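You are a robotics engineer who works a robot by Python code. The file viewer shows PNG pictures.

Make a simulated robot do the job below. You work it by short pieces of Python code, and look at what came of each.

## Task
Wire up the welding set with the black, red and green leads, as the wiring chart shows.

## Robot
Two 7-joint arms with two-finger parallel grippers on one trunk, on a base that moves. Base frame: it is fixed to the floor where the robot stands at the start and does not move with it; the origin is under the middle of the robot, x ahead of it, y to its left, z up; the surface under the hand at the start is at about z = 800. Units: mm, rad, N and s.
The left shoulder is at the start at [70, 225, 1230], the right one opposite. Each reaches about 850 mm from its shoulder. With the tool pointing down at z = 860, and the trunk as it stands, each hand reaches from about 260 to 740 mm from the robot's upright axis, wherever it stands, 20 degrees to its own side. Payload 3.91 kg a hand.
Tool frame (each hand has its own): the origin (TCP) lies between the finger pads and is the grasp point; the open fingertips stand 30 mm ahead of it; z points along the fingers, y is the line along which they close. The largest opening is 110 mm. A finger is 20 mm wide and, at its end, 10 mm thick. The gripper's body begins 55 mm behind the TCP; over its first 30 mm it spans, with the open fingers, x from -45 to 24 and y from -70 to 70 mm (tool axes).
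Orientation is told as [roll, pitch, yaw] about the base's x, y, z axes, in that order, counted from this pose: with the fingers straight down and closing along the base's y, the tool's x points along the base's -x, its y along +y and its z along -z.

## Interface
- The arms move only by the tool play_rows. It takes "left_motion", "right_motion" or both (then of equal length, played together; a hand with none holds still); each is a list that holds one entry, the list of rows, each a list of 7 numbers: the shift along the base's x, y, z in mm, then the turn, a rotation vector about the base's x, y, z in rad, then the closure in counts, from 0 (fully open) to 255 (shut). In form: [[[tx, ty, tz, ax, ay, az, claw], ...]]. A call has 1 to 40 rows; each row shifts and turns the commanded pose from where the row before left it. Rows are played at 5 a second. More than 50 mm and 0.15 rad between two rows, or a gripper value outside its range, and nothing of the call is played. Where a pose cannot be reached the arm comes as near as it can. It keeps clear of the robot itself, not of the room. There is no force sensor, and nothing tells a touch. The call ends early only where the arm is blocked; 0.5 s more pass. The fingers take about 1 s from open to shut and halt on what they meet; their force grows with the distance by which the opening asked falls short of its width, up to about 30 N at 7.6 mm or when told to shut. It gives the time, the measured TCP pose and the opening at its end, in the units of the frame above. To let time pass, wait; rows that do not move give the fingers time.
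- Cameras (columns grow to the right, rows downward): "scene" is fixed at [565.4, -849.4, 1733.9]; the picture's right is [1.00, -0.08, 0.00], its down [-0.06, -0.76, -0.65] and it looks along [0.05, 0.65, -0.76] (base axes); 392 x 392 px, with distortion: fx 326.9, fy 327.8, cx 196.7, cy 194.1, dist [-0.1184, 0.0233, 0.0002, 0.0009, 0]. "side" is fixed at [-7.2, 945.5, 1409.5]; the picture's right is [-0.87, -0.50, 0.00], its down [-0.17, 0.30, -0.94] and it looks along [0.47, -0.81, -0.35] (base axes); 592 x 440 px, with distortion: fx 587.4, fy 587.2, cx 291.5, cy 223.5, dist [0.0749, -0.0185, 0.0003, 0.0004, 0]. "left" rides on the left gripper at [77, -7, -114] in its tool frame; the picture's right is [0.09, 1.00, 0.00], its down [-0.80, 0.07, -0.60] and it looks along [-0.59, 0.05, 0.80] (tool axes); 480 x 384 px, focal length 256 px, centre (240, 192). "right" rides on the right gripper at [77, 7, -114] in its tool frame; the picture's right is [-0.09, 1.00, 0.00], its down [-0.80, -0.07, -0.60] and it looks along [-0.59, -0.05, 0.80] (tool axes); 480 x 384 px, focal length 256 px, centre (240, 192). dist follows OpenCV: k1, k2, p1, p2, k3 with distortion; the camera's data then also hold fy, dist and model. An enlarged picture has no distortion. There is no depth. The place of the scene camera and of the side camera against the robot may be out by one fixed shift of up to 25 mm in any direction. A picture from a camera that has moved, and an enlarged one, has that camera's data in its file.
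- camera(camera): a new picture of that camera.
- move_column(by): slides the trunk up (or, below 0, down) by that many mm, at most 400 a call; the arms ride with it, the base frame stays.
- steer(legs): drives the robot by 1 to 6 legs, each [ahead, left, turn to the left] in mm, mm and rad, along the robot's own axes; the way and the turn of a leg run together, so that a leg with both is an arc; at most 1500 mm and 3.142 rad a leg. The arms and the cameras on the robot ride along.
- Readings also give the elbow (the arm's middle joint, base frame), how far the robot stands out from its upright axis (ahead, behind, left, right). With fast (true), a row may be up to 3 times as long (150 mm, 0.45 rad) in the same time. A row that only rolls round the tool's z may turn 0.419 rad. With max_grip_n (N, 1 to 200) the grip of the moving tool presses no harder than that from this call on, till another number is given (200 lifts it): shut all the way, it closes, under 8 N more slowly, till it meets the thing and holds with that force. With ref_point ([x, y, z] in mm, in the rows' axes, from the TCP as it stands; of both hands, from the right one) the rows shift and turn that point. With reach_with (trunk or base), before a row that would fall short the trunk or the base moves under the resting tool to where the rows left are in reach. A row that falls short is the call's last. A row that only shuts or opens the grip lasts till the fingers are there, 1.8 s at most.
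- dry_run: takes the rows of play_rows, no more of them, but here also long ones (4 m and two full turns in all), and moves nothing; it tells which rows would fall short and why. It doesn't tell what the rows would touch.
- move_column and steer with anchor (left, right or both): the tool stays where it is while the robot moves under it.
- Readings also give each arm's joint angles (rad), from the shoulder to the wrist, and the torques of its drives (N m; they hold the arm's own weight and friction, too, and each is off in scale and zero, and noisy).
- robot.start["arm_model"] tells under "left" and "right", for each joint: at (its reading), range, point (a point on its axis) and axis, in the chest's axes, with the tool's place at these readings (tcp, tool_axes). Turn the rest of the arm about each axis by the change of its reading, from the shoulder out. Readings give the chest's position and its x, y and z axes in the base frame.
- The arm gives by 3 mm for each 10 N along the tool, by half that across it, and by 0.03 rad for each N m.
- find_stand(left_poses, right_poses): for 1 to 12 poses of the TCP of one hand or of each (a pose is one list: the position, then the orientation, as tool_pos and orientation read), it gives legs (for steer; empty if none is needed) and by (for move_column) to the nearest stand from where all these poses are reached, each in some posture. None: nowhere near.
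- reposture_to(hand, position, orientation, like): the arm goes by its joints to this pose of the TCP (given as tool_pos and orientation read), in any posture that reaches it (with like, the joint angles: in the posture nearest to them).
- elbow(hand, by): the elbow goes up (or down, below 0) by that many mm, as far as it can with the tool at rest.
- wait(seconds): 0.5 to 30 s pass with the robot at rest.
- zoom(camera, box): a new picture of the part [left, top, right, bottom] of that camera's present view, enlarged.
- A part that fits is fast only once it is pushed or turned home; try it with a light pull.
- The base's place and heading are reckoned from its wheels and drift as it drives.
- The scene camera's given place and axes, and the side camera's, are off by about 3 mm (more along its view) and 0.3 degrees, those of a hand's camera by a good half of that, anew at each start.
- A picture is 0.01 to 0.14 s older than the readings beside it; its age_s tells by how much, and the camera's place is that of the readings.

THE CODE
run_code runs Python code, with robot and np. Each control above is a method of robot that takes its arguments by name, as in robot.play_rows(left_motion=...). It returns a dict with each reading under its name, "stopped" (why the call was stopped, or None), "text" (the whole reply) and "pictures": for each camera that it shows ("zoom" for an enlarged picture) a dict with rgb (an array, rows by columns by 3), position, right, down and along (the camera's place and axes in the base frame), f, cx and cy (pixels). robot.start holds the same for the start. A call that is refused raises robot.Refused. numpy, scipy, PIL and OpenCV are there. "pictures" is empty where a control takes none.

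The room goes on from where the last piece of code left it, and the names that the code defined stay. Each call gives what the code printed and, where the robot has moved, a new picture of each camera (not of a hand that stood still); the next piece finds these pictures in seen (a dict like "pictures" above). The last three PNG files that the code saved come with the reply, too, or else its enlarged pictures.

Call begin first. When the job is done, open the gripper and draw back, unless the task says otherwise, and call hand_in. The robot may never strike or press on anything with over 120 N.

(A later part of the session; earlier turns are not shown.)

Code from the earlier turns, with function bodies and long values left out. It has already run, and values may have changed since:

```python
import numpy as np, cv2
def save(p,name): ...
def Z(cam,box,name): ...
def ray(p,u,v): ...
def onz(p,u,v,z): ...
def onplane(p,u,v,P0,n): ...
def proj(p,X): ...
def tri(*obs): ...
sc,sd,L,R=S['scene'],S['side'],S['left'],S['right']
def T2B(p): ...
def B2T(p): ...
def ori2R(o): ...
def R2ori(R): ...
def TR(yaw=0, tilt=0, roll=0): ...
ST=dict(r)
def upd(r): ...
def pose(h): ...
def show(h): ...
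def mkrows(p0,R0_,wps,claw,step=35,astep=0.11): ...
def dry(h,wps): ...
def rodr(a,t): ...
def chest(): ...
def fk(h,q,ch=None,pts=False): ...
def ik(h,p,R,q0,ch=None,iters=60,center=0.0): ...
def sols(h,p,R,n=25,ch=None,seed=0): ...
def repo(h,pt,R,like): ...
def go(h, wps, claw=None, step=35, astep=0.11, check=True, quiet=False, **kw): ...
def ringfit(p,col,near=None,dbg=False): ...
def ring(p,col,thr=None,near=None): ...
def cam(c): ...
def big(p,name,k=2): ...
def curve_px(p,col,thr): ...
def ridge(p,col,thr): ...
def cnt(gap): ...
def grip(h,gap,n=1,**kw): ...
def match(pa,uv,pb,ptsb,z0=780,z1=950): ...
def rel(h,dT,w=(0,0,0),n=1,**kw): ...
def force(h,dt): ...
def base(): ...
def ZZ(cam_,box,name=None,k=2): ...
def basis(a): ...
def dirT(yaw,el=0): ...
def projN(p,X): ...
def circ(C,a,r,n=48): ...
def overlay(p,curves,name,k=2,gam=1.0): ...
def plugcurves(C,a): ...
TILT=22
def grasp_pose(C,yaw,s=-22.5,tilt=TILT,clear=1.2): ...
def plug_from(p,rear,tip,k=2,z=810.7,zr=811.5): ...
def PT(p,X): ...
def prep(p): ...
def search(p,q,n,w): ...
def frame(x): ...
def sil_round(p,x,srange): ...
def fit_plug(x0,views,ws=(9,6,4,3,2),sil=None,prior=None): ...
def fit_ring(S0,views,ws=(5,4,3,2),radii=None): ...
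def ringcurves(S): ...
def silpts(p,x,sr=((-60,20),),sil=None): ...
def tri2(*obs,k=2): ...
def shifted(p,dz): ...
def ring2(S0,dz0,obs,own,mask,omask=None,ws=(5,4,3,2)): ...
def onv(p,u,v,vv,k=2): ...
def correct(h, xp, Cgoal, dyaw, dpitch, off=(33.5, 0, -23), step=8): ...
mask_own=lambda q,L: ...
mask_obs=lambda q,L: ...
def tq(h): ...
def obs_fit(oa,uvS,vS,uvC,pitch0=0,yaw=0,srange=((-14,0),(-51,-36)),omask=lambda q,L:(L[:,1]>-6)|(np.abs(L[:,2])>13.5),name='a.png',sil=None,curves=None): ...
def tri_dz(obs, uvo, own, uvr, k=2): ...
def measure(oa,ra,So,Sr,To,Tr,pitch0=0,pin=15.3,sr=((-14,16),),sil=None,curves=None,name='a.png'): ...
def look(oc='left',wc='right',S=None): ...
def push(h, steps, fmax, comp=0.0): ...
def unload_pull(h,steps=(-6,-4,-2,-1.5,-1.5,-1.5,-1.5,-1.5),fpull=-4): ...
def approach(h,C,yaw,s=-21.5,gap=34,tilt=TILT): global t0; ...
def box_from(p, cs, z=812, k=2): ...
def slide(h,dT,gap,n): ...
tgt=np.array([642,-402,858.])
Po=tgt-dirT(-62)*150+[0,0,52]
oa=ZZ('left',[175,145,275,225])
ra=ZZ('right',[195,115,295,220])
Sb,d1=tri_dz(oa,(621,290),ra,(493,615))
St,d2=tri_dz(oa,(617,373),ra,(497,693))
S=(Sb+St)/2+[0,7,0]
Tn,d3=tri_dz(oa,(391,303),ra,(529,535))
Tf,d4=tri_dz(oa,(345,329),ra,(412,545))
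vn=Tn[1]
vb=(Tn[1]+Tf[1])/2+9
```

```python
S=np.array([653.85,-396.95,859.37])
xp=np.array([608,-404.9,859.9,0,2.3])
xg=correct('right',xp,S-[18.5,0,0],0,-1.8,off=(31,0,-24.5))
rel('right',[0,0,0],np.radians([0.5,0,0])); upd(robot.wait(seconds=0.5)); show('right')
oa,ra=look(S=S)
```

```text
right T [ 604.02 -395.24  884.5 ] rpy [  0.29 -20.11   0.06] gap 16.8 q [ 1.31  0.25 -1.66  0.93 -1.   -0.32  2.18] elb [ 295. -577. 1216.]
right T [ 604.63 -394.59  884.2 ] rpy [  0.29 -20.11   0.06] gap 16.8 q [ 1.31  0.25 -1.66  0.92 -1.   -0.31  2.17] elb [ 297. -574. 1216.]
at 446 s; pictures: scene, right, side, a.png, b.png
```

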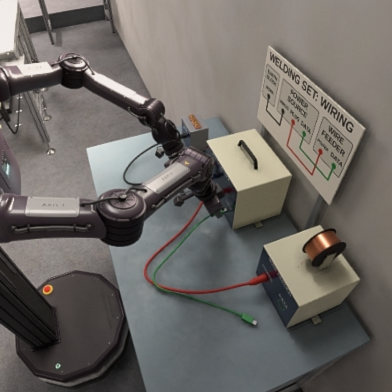

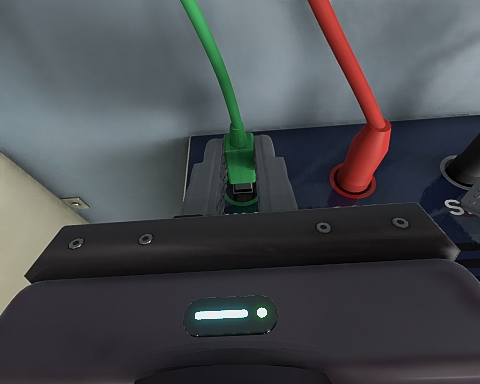

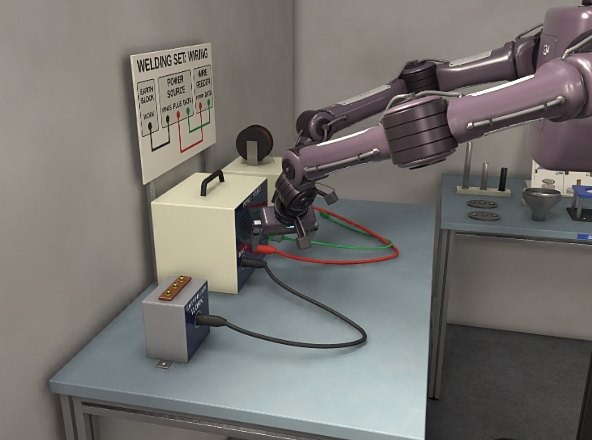

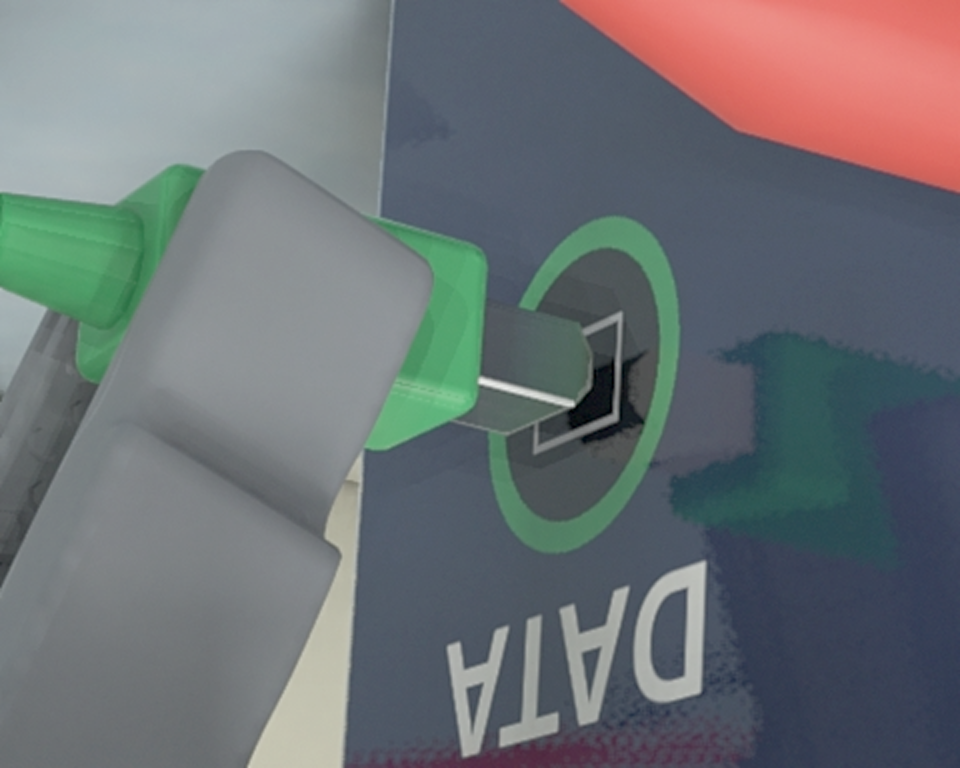

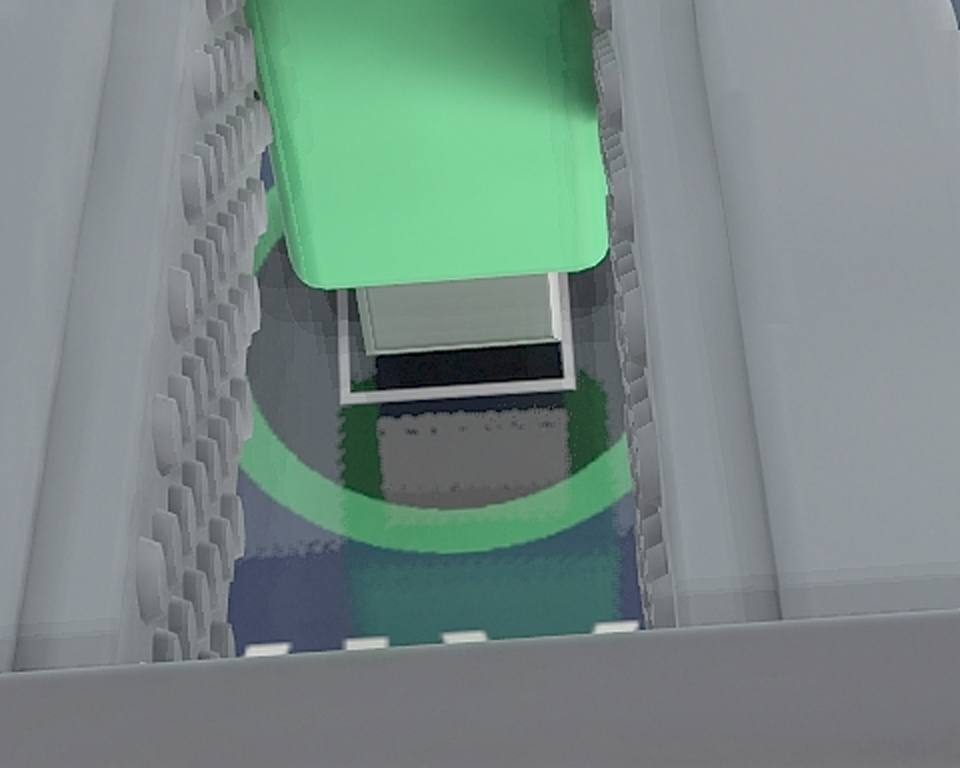

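```python
def green_off(oa,ra,Sn_o,Sf_o,Sn_r,Sf_r,Sbn_o,Tn_o,Tf_o,Tn_r,Tf_r,Tbn_o,Troot_o):
    Sn,_=tri_dz(oa,Sn_o,ra,Sn_r); Sf,_=tri_dz(oa,Sf_o,ra,Sf_r); Sbn=onv(oa,*Sbn_o,Sn[1])
    Tn,_=tri_dz(oa,Tn_o,ra,Tn_r); Tf,_=tri_dz(oa,Tf_o,ra,Tf_r); Tbn=onv(oa,*Tbn_o,Tn[1]); Tr=onv(oa,*Troot_o,Tn[1])
    Sc=(Sn+Sf)/2-[0,0,(Sn-Sbn)[2]/2]; Tc=(Tn+Tf)/2-[0,0,(Tn-Tbn)[2]/2]
    print('socket',Sc,Sn-Sf,(Sn-Sbn)[2].round(2),'shell',Tc,Tn-Tf,(Tn-Tbn)[2].round(2),'pitch',np.degrees(np.arctan2((Tn-Tr)[2],(Tn-Tr)[0])).round(1),'\nS-T',Sc-Tc)
    return Sc,Sc-Tc
S,e=green_off(oa,ra,(617,415),(535,451),(570,385),(346,400),(621,315),(574,405),(505,433),(561,342),(366,356),(577,320),(480,379))
```

```text
socket [ 653.86 -396.7   859.46] [ 0.31 14.18 -0.28] 10.02 shell [ 649.29 -396.03  859.95] [ 0.23 12.11  0.12] 8.43 pitch 1.7 
S-T [ 4.57 -0.67 -0.5 ]
at 446 s; pictures: none, as the robot has not moved
```

```python
rel('right',[1.5,-0.7,-0.55],n=2); upd(robot.wait(seconds=0.5)); t0=tq('right')
push('right',[3,3,3,3,3],11)
oa,ra=look(S=S)
```

```text
[ 608.57 -395.34  884.1 ] [  0.29 -20.11   0.06] [ 0.79  0.02 -0.11]
[ 610.15 -396.01  883.4 ] [  0.34 -20.     0.  ] [ 3.86  1.27 -0.46]
[ 612.52 -395.05  883.4 ] [  0.34 -20.     0.  ] [ 2.59 -0.5   1.19]
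[ 614.88 -395.54  884.7 ] [  0.23 -19.71   0.11] [ 8.36  0.54 -1.41]
[ 615.79 -395.29  883.7 ] [  0.29 -19.48  -0.06] [12.01  0.25 -1.26]
at 450 s; pictures: scene, right, side, a.png, b.png
```

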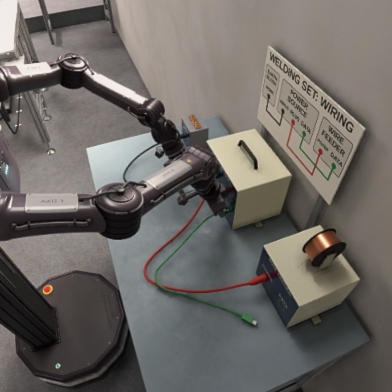

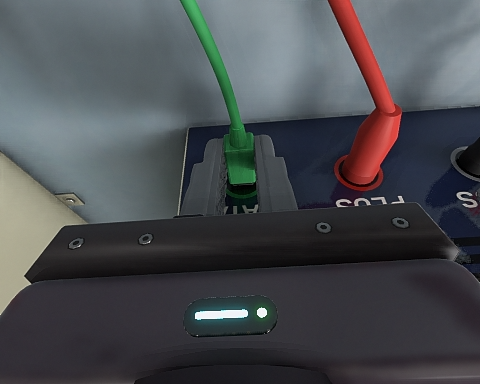

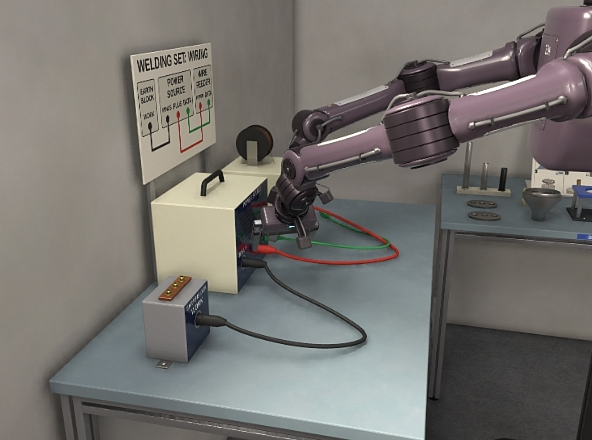

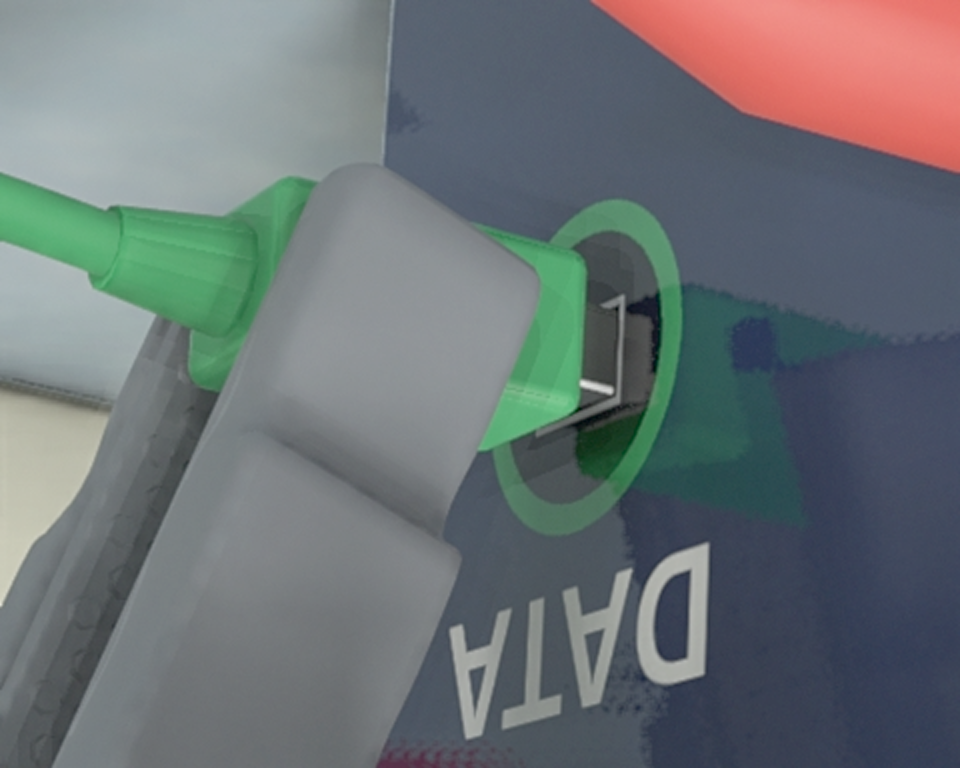

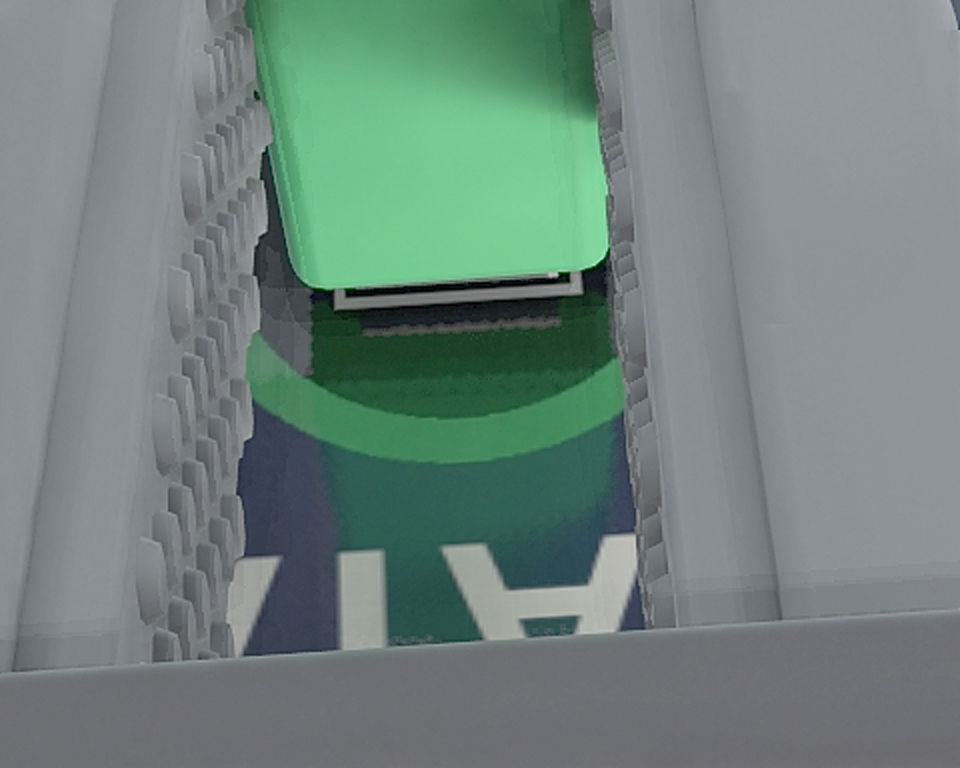

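```python
rel('right',[2,0,-0.2],np.radians([0,-0.3,0]),n=2)
push('right',[2,2,2,2,2,2,2],26)
oa,ra=look(S=S)
```

```text
[ 619.86 -394.2   884.1 ] [  0.4  -19.77   0.06] [12.58  1.62 -2.33]
[ 620.06 -394.26  884.2 ] [  0.34 -19.48   0.17] [18.12  1.27 -5.48]
[ 620.18 -394.19  884.4 ] [  0.4  -19.31   0.06] [23.21  1.87 -5.77]
[ 620.43 -394.05  884.5 ] [  0.29 -19.02   0.11] [28.27  2.12 -6.48]
at 453 s; pictures: scene, right, side, a.png, b.png
```

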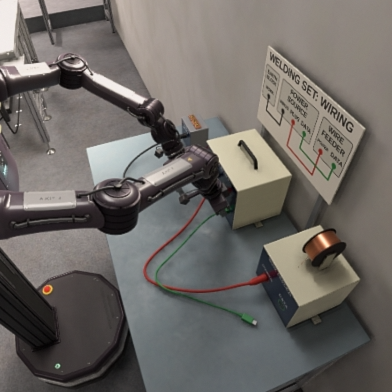

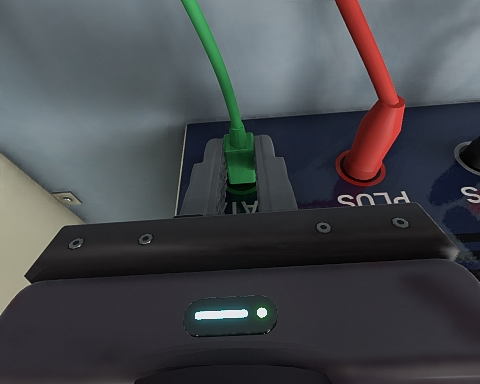

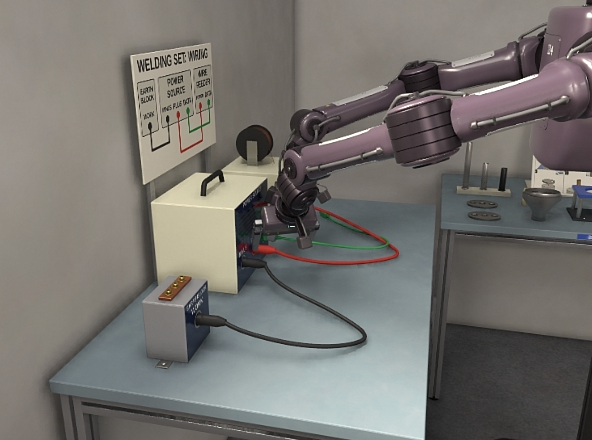

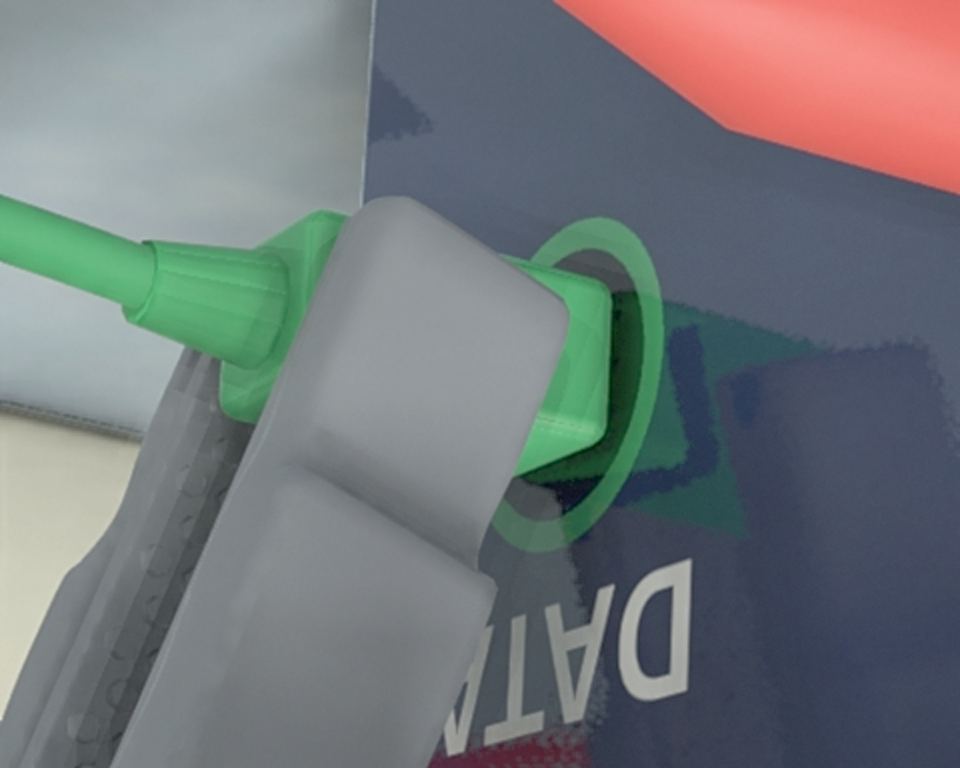

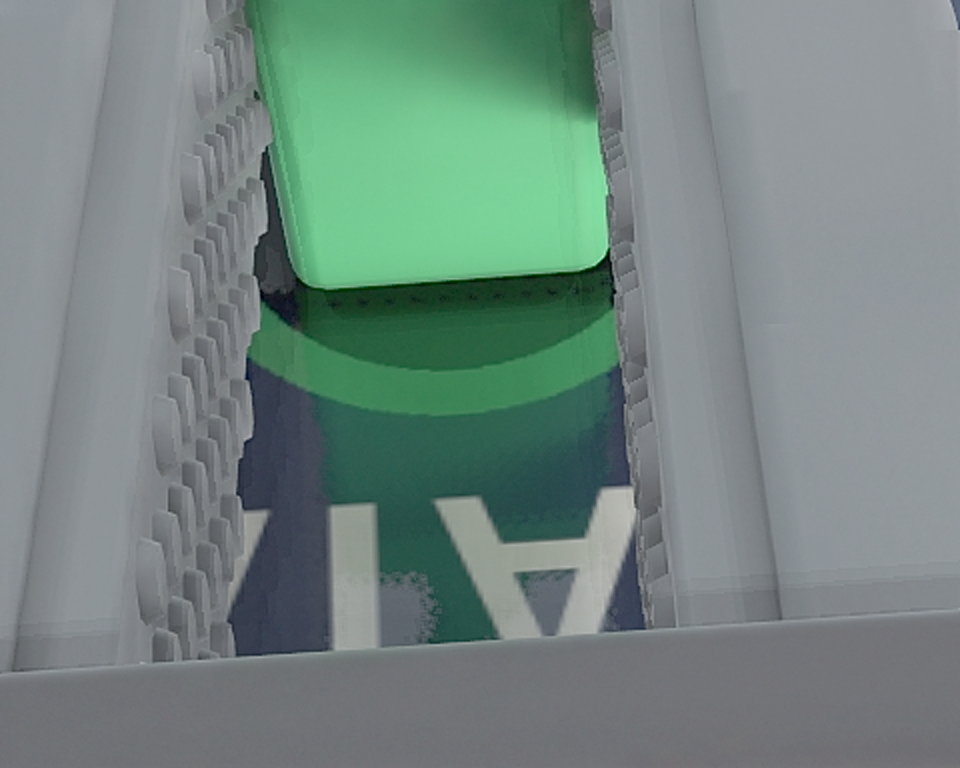

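```python
unload_pull('right',steps=(-6,-3,-1.5,-1.5,-1.2,-1.2,-1.2,-1.2),fpull=-3)
rel('right',[2.5,0,0],n=2); print(force('right',tq('right')-t0))
grip('right',33)
rel('right',[-20,0,50],n=4); rel('right',[-50,-30,40],n=3); show('right')
q=projN(cam('left'),T2B(S)); oc=ZZ('left',[q[0]-50,q[1]-32,q[0]+30,q[1]+32]); overlay(oc,[],'b.png',2,gam=0.6)
go('left',[([530,-220,1010],TR(-58,40)),([450,-70,1080],TR(-45,25))],step=30)
```

```text
[ 620.24 -394.    884.2 ] [14.32  0.74 -3.04]
[ 620.02 -394.04  883.9 ] [ 6.17 -0.51 -0.73]
[ 619.89 -394.1   883.9 ] [ 2.72 -0.98 -0.6 ]
[ 618.82 -395.25  882.9 ] [-4.77 -0.37  1.2 ]
[-0.63  0.51 -0.15]
right gap 33.0
right T [ 549.29 -426.48  973.4 ] rpy [  0.52 -20.45  -0.06] gap 33.0 q [ 1.42  0.53 -1.57  1.42 -1.22 -0.38  2.39] elb [ 278. -654. 1256.]
left T [ 449.4   -70.45 1081.2 ] rpy [ -0.29 -24.98 -45.03] gap 110.0 q [ 1.74  1.17 -1.67  1.97 -1.16  0.07  1.62] elb [ 147.  197. 1312.]
at 464 s; pictures: scene, right, left, side, b.png
```

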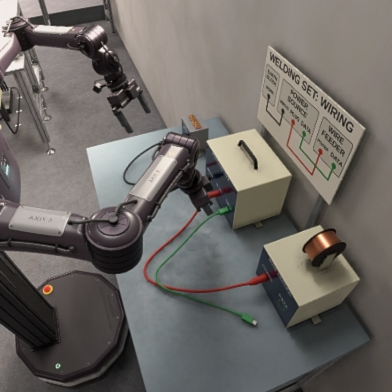

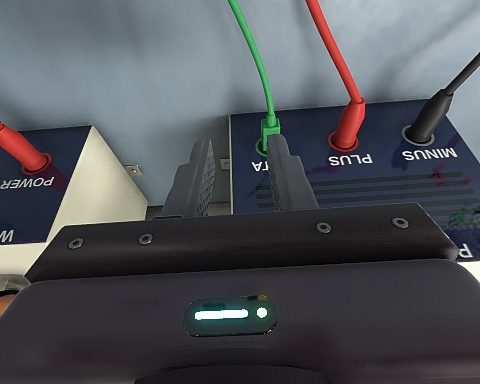

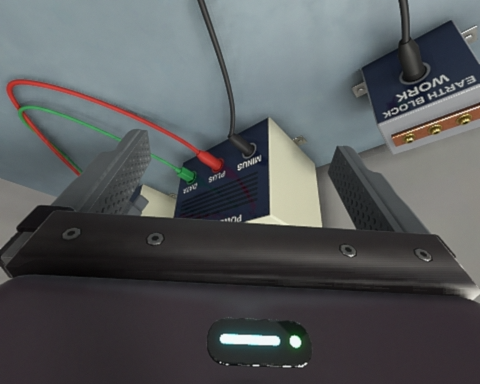

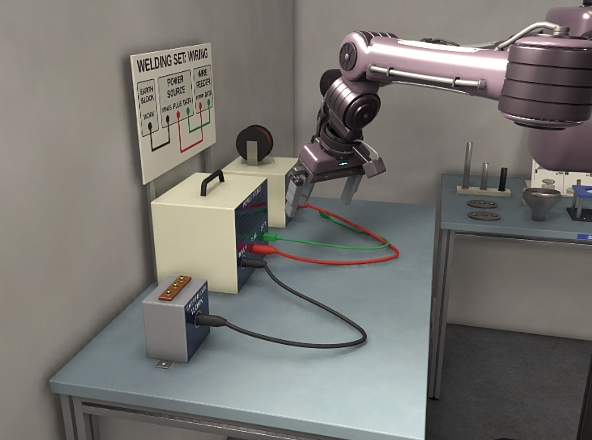

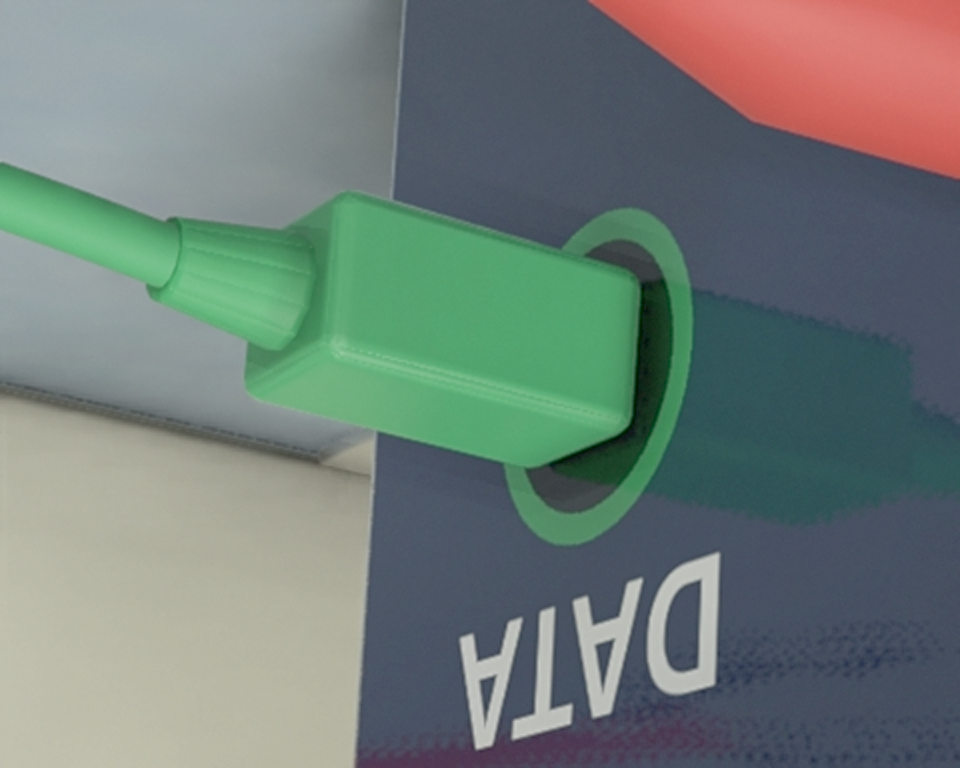

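```python
print(B2T(onz(sc,247,318.5,809)),B2T(onz(sc,256,324,809)))
go('right',[([500,-430,1000],TR(0,22))])
upd(robot.steer(legs=[[0,-320,0]])); print(base()); show('right')
upd(robot.elbow(hand='right',by=-60)); show('right')
go('right',[([520,-728,895],TR(-35,TILT))],claw=cnt(50))
upd(robot.wait(seconds=0.5))
za=ZZ('right',[150,40,330,190]); overlay(za,[],'a.png',gam=0.7)
```

```text
[ 553.42 -721.52  809.  ] [ 570.03 -745.45  809.  ]
right T [ 503.14 -428.77  999.3 ] rpy [ -0.34 -21.77   0.11] gap 33.0 q [ 1.46  0.63 -1.56  1.68 -1.32 -0.42  2.56] elb [ 263. -683. 1266.]
(array([ -63.4, -623.7]), 0.003, 1292.5)
right T [ 497.7  -754.12 1000.  ] rpy [ -0.17 -21.77   0.29] gap 33.0 q [ 1.46  0.63 -1.56  1.68 -1.32 -0.42  2.56] elb [  262. -1006.  1265.]
right T [ 499.46 -753.81  999.6 ] rpy [ -0.17 -21.77   0.29] gap 33.0 q [ 1.26  0.61 -1.28  1.65 -1.46 -0.56  2.48] elb [  255. -1002.  1220.]
right T [ 518.56 -729.12  897.  ] rpy [  0.11 -22.   -35.01] gap 50.1 q [ 1.2   0.31 -1.47  1.21 -1.37 -0.71  3.02] elb [ 286. -916. 1190.]
at 471 s; pictures: scene, right, left, side, a.png
```

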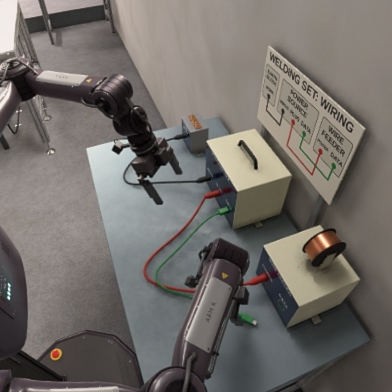

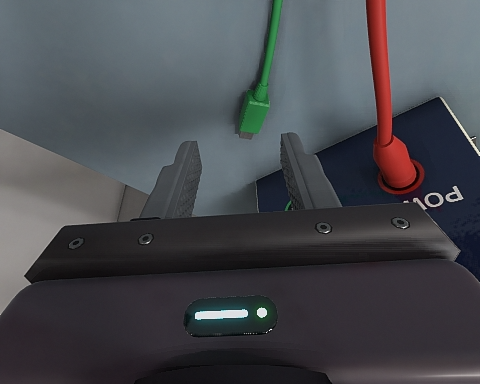

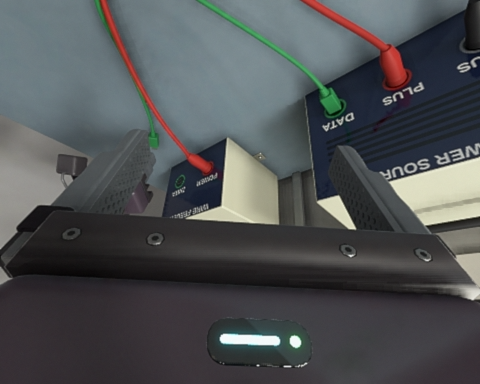

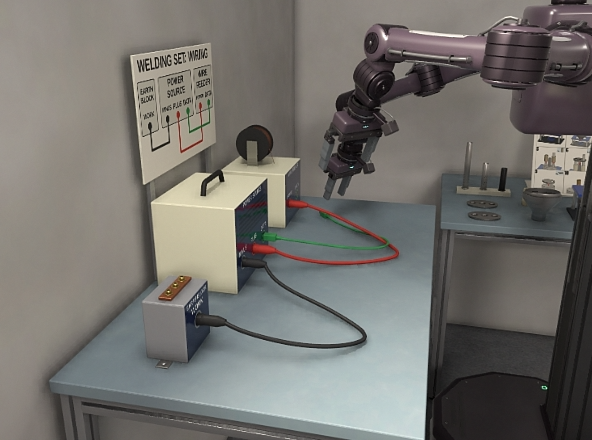

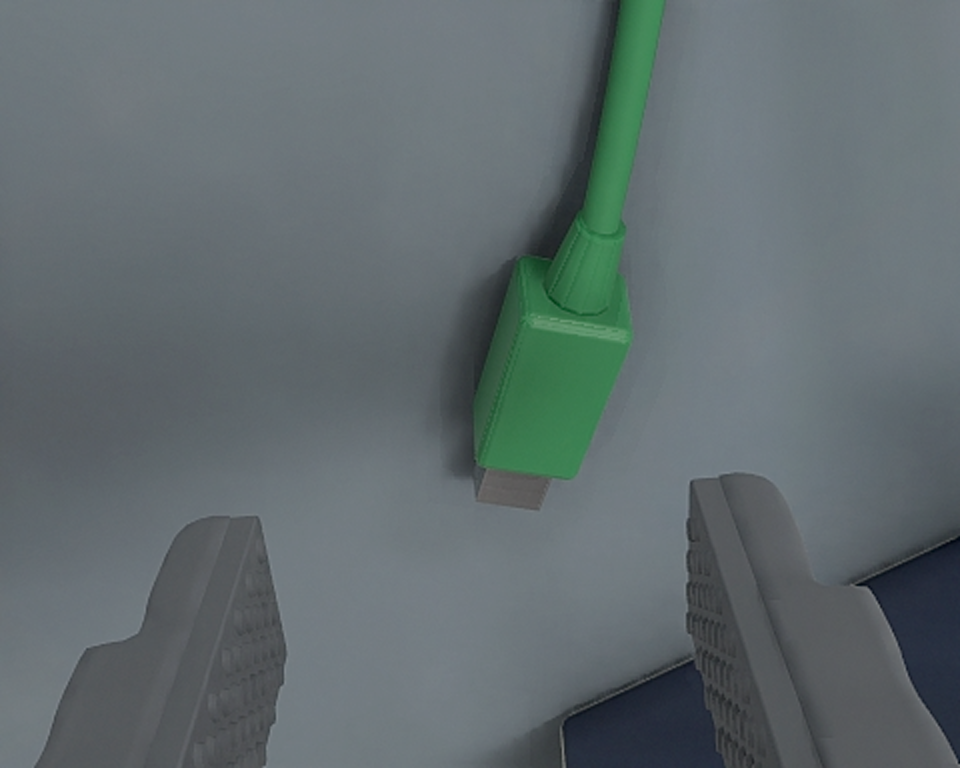

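```python
Mg,yg=box_from(za,[(526,322),(631,339),(574,480),(480,466)])
Mg[2]=809
P,Rg=grasp_pose(Mg,yg,s=-5)
c0,C0=chest()
for dv,dz in [(0,0),(150,0),(250,0),(0,60),(150,60)]:
    ch=(c0+T2B([0,dv,dz]),C0)
    print(dv,dz)
    for nm,pt,Rr in [('g',P,Rg),('i',[618,-757,884],TR(0,20))]:
        print('  ',nm,[(q.round(1).tolist(),round(float(m),2)) for q,m in sols('right',T2B(pt),Rr,n=14,ch=ch)[:3]])
        print('   cont',ik('right',T2B(pt),Rr,ST['right_joint angles'],ch))
```

```text
centre [ 552.26 -739.31  812.  ] yaw -52.8 len 30.1 w 16.4 16.4
0 0
   g [([0.6, -0.0, -0.7, 1.0, 0.4, -1.4, 1.1], 0.4), ([1.4, -0.1, -2.2, 0.8, -1.1, -0.1, -2.8], 0.2)]
   cont (array([ 1.11,  0.08, -1.42,  0.71, -1.22, -0.75,  3.  ]), np.float64(8.742880936275007e-05), np.float64(0.0))
   i [([0.6, -0.0, -0.2, 1.0, -0.2, -1.3, 0.4], 0.39), ([0.7, -0.3, 0.0, 0.9, 0.7, -1.2, -0.6], 0.14)]
   cont (array([ 1.28,  0.27, -1.59,  0.81, -0.99, -0.3 ,  2.02]), np.float64(8.030453872366263e-06), np.float64(0.4783178142135236))
150 0
   g [([0.5, 0.3, -0.4, 1.2, -0.3, -1.4, 1.5], 0.61), ([0.4, 0.1, -0.3, 1.1, 0.7, -1.3, 0.6], 0.49), ([1.5, 0.3, -2.3, 1.1, -0.9, -0.1, -2.9], 0.09)]
   cont (array([ 1.12,  0.47, -1.48,  0.99, -1.15, -0.63,  2.9 ]), np.float64(7.868769400300985e-05), np.float64(0.10349819613141964))
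   i [([1.1, 0.5, -1.1, 0.8, -1.0, -0.4, 1.6], 0.45), ([0.6, -0.0, 0.2, 1.0, 0.2, -1.3, -0.4], 0.39), ([0.7, -0.1, 0.3, 1.0, 0.6, -1.2, -0.8], 0.28)]
   cont (array([ 1.28,  0.56, -1.6 ,  0.86, -0.93, -0.16,  1.83]), np.float64(6.614347502312468e-05), np.float64(0.5338401125820991))
250 0
   g [([0.4, 0.4, -0.2, 1.1, -0.5, -1.3, 1.5], 0.71), ([0.4, 0.1, -0.1, 1.1, 0.6, -1.3, 0.4], 0.53), ([0.7, -0.3, 0.7, 1.0, 1.1, -0.6, -0.7], 0.11)]
   cont (array([ 1.11,  0.66, -1.48,  0.99, -1.05, -0.54,  2.71]), np.float64(1.6376409088892692e-05), np.float64(0.28845229675871487))
   i [([0.8, 0.4, -0.0, 0.7, -0.8, -1.0, 0.6], 0.66), ([0.9, 0.5, -0.4, 0.6, -1.0, -0.8, 0.9], 0.5), ([1.1, 0.6, -1.2, 0.6, -1.0, -0.3, 1.4], 0.47)]
   cont (array([ 1.28,  0.63, -1.62,  0.68, -0.9 ,  0.  ,  1.64]), np.float64(5.422811471325278e-05), np.float64(0.5635370873433779))
0 60
   g [([0.6, -0.0, -0.7, 0.8, 0.2, -1.3, 1.3], 0.37), ([1.2, -0.2, -2.3, 0.5, -1.0, 0.0, -2.9], 0.13)]
   cont (array([ 1.05, -0.05, -1.53,  0.44, -1.01, -0.64,  2.86]), np.float64(5.1580578704380105e-06), np.float64(0.14404740684517092))
   i [([0.7, 0.0, -0.3, 0.8, -0.3, -1.1, 0.6], 0.44), ([0.7, -0.3, 0.1, 0.7, 0.5, -1.0, -0.5], 0.14)]
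   cont (array([ 1.2 ,  0.16, -1.66,  0.59, -0.85, -0.22,  1.95]), np.float64(3.242174300726702e-06), np.float64(0.5582724273627605))
150 60
   g [([0.5, 0.3, -0.5, 1.0, -0.2, -1.2, 1.5], 0.67), ([0.4, 0.1, -0.3, 1.0, 0.4, -1.2, 0.8], 0.49), ([0.5, -0.2, 0.0, 0.8, 0.9, -0.9, 0.2], 0.24)]
   cont (array([ 1.04,  0.38, -1.52,  0.79, -0.97, -0.6 ,  2.77]), np.float64(7.602244388061136e-06), np.float64(0.22859764923742576))
   i [([0.8, 0.4, -0.6, 0.7, -0.8, -0.7, 1.0], 0.63), ([1.0, 0.4, -1.0, 0.6, -0.9, -0.4, 1.4], 0.58), ([0.6, -0.0, 0.3, 0.8, 0.2, -1.1, -0.4], 0.37)]
   cont (array([ 1.2 ,  0.44, -1.67,  0.66, -0.8 , -0.08,  1.79]), np.float64(1.1617037877425083e-05), np.float64(0.6205627171337017))
at 471 s; pictures: none, as the robot has not moved
```

```python
upd(robot.steer(legs=[[0,230,0]],anchor='right')); print(base()); show('right')
go('right',[(P+[0,0,50],Rg)],claw=cnt(44),step=15)
upd(robot.wait(seconds=0.5))
za=ZZ('right',[170,60,310,180]); overlay(za,[],'a.png',gam=0.7)
```

```text
(array([ -58.7, -390. ]), -0.003, 1292.1)
right T [ 518.84 -729.93  895.3 ] rpy [  0.06 -21.89 -35.01] gap 50.1 q [ 1.17  0.87 -1.45  1.4  -1.13 -0.55  2.58] elb [ 202. -835. 1214.]
right T [ 541.43 -726.92  883.6 ] rpy [  0.06 -22.12 -52.83] gap 44.0 q [ 1.16  0.69 -1.4   1.14 -1.23 -0.61  2.83] elb [ 237. -793. 1197.]
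at 478 s; pictures: scene, right, left, side, a.png
```

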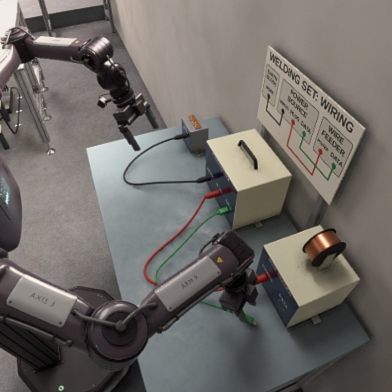

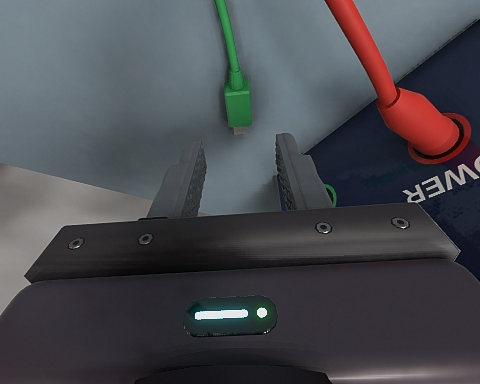

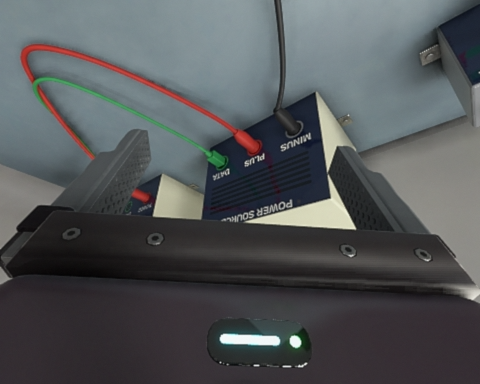

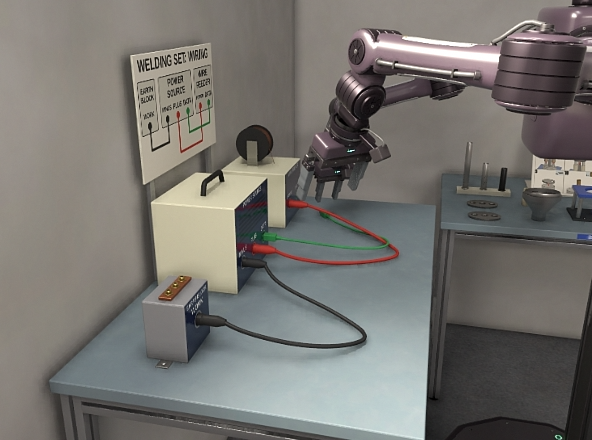

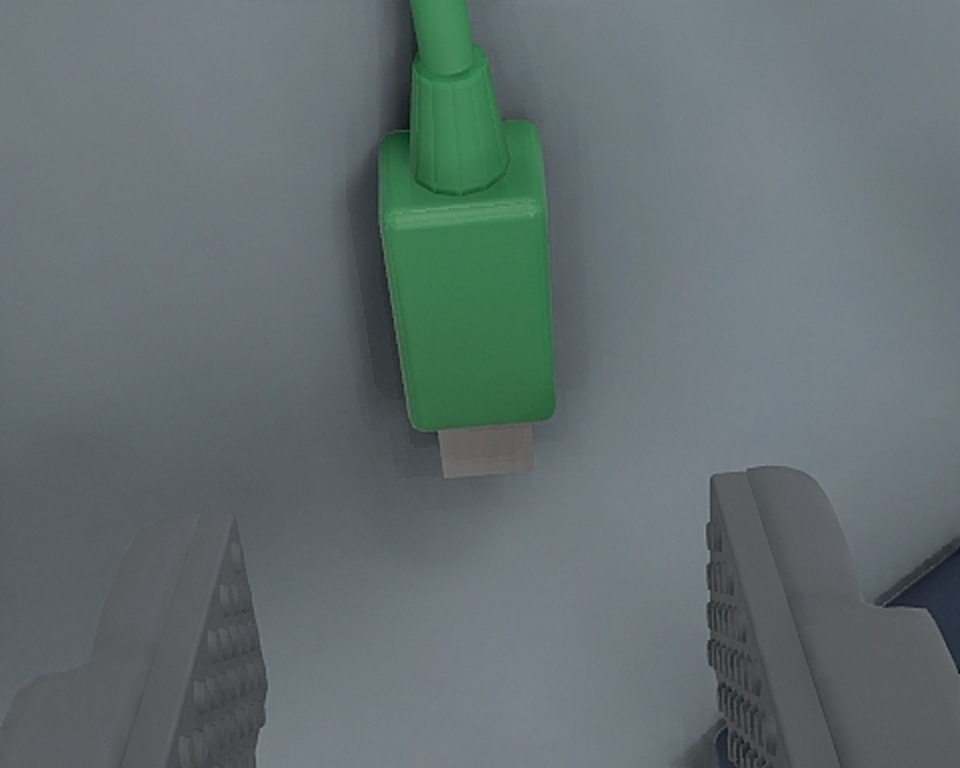

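```python
Mg,yg=box_from(za,[(385,215),(545,205),(554,420),(411,433)])
Mg[2]=809
P=approach('right',Mg,yg,s=-5,gap=32)
rel('right',P-B2T(pose('right')[0]),n=3); upd(robot.wait(seconds=0.5)); show('right'); print(force('right',tq('right')-t0))
zc=ZZ('right',[195,115,295,220]); overlay(zc,[],'b.png',2,gam=0.7)
zb=ZZ('side',[280,165,370,232],'c.png',1)
```

```text
centre [ 551.76 -739.94  812.  ] yaw -53.9 len 31.2 w 17.0 17.6
[ 542.93 -727.81  833.76]
right T [ 546.22 -728.34  852.9 ] rpy [ -0.11 -22.   -53.69] gap 31.8 q [ 1.12  0.65 -1.41  1.05 -1.15 -0.61  2.79] elb [ 235. -785. 1188.]
right T [ 541.69 -728.15  834.5 ] rpy [ -0.11 -22.   -53.69] gap 31.8 q [ 1.09  0.64 -1.42  1.03 -1.1  -0.61  2.77] elb [ 235. -777. 1178.]
[-1.94 -0.5   0.79]
at 481 s; pictures: scene, right, side, b.png, c.png
```

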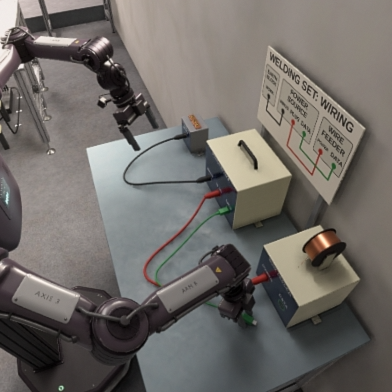

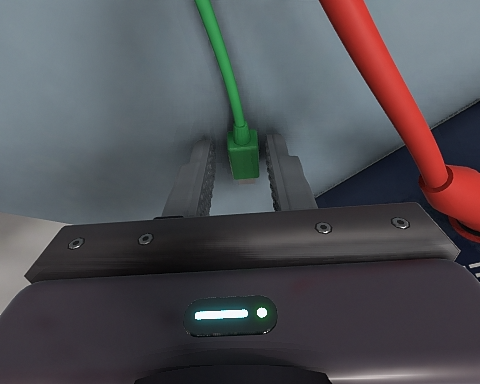

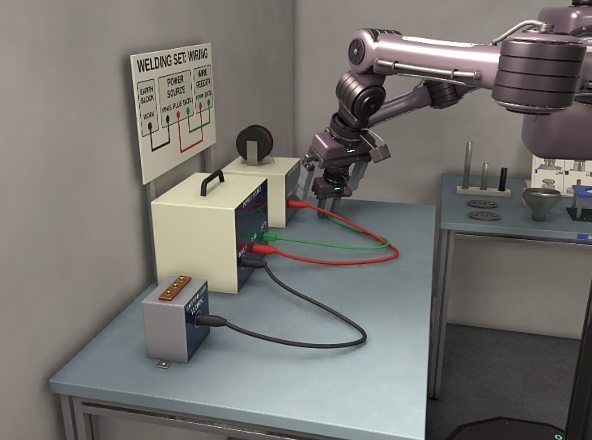

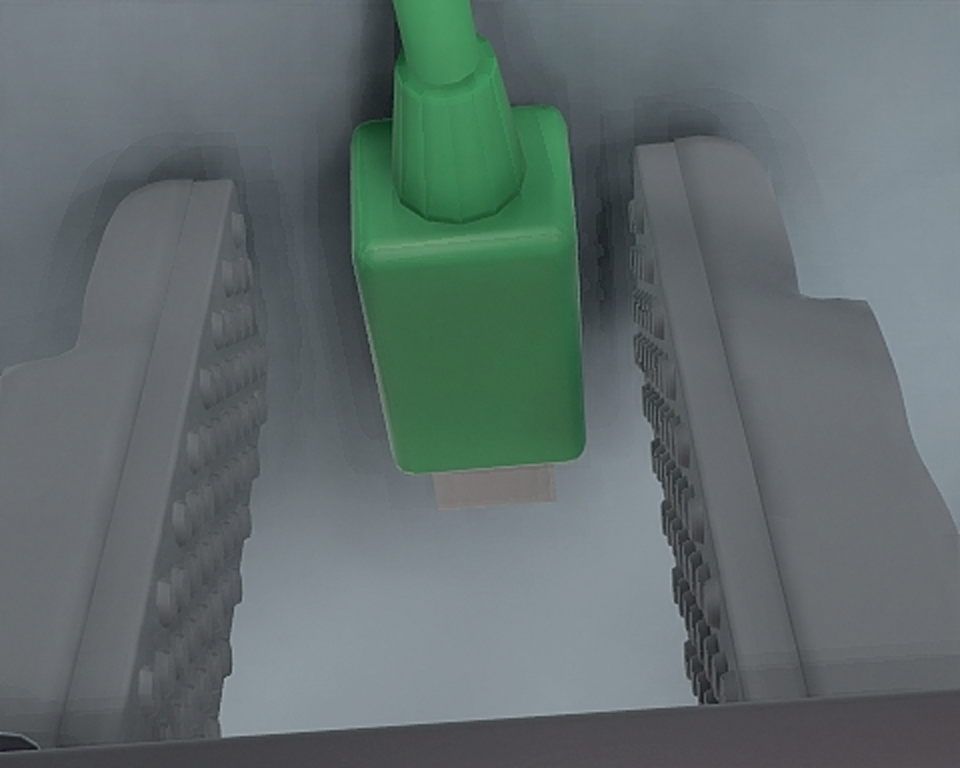

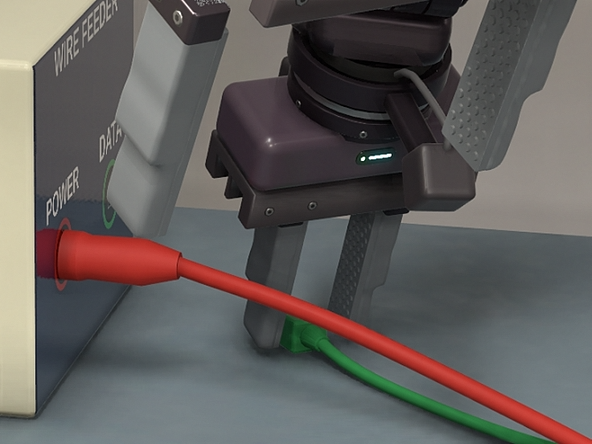

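```python
rel('right',-2.8*dirT(yg)+2.0*dirT(yg+90)+[0,0,-0.8],n=2)
grip('right',0,max_grip_n=200)
rel('right',[0,-5,45],n=4)
go('right',[([555,-750,886],TR(-25,TILT)),([572,-757,884],TR(0,20.5))],step=10,astep=0.06)
upd(robot.steer(legs=[[0,-250,0]],anchor='right')); print(base()); show('right'); show('left')
a=Z('side',[260,150,450,290],'a.png')
```

```text
right gap 17.0
right T [ 573.15 -757.49  884.9 ] rpy [ -0.34 -20.4   -0.11] gap 17.0 q [ 1.24  0.85 -1.56  1.12 -0.91 -0.18  1.78] elb [ 212. -829. 1224.]
(array([ -57.9, -648.3]), 0.001, 1290.6)
right T [ 572.26 -762.97  885.3 ] rpy [ -0.29 -20.57  -0.29] gap 17.0 q [ 1.23  0.38 -1.52  1.12 -1.06 -0.47  2.17] elb [ 277. -965. 1196.]
left T [ 445.05 -419.59 1080.6 ] rpy [ -0.34 -24.98 -44.98] gap 110.0 q [ 1.74  1.17 -1.67  1.97 -1.16  0.07  1.62] elb [ 146. -153. 1312.]
at 493 s; pictures: scene, right, left, side, a.png
```

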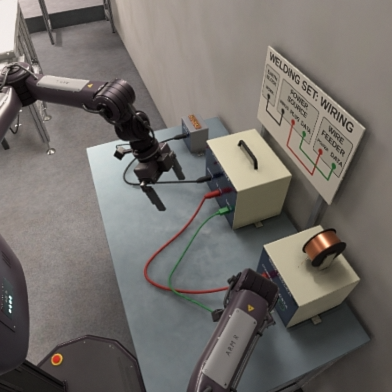

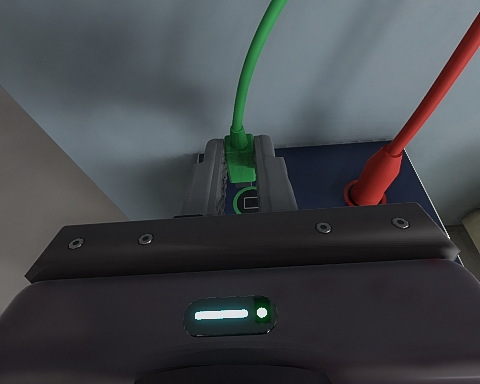

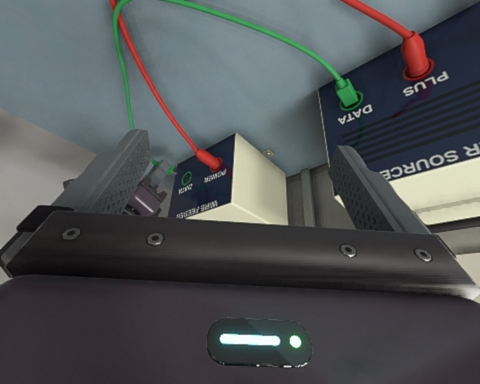

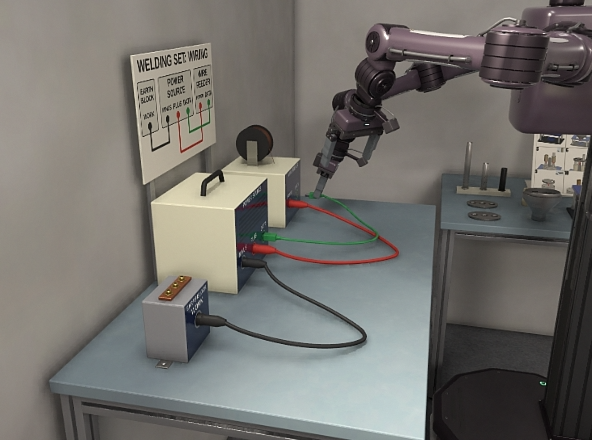

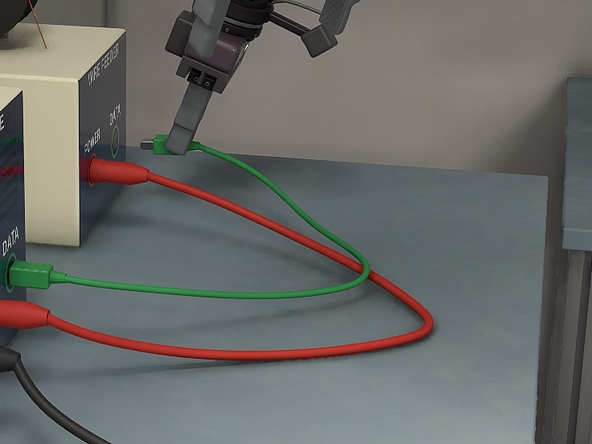

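```python
tgt=np.array([638,-757,858.])
Po=tgt-dirT(-61)*152+[0,0,52]; print(Po)
go('left',[([525,-570,1010],TR(-58,40)),(Po,TR(-61,38))],claw=0,step=25)
upd(robot.wait(seconds=0.5))
oa=ZZ('left',[175,145,275,225]); overlay(oa,[],'a.png',gam=0.6)
ra=ZZ('right',[195,115,295,220]); overlay(ra,[],'b.png',gam=0.55)
```

```text
[ 564.31 -624.06  910.  ]
left T [ 563.98 -625.45  909.6 ] rpy [  0.11 -38.27 -60.96] gap 110.0 q [ 1.32  0.47 -1.75  1.25 -0.58  0.08  1.27] elb [ 278. -303. 1222.]
at 497 s; pictures: scene, left, side, a.png, b.png
```

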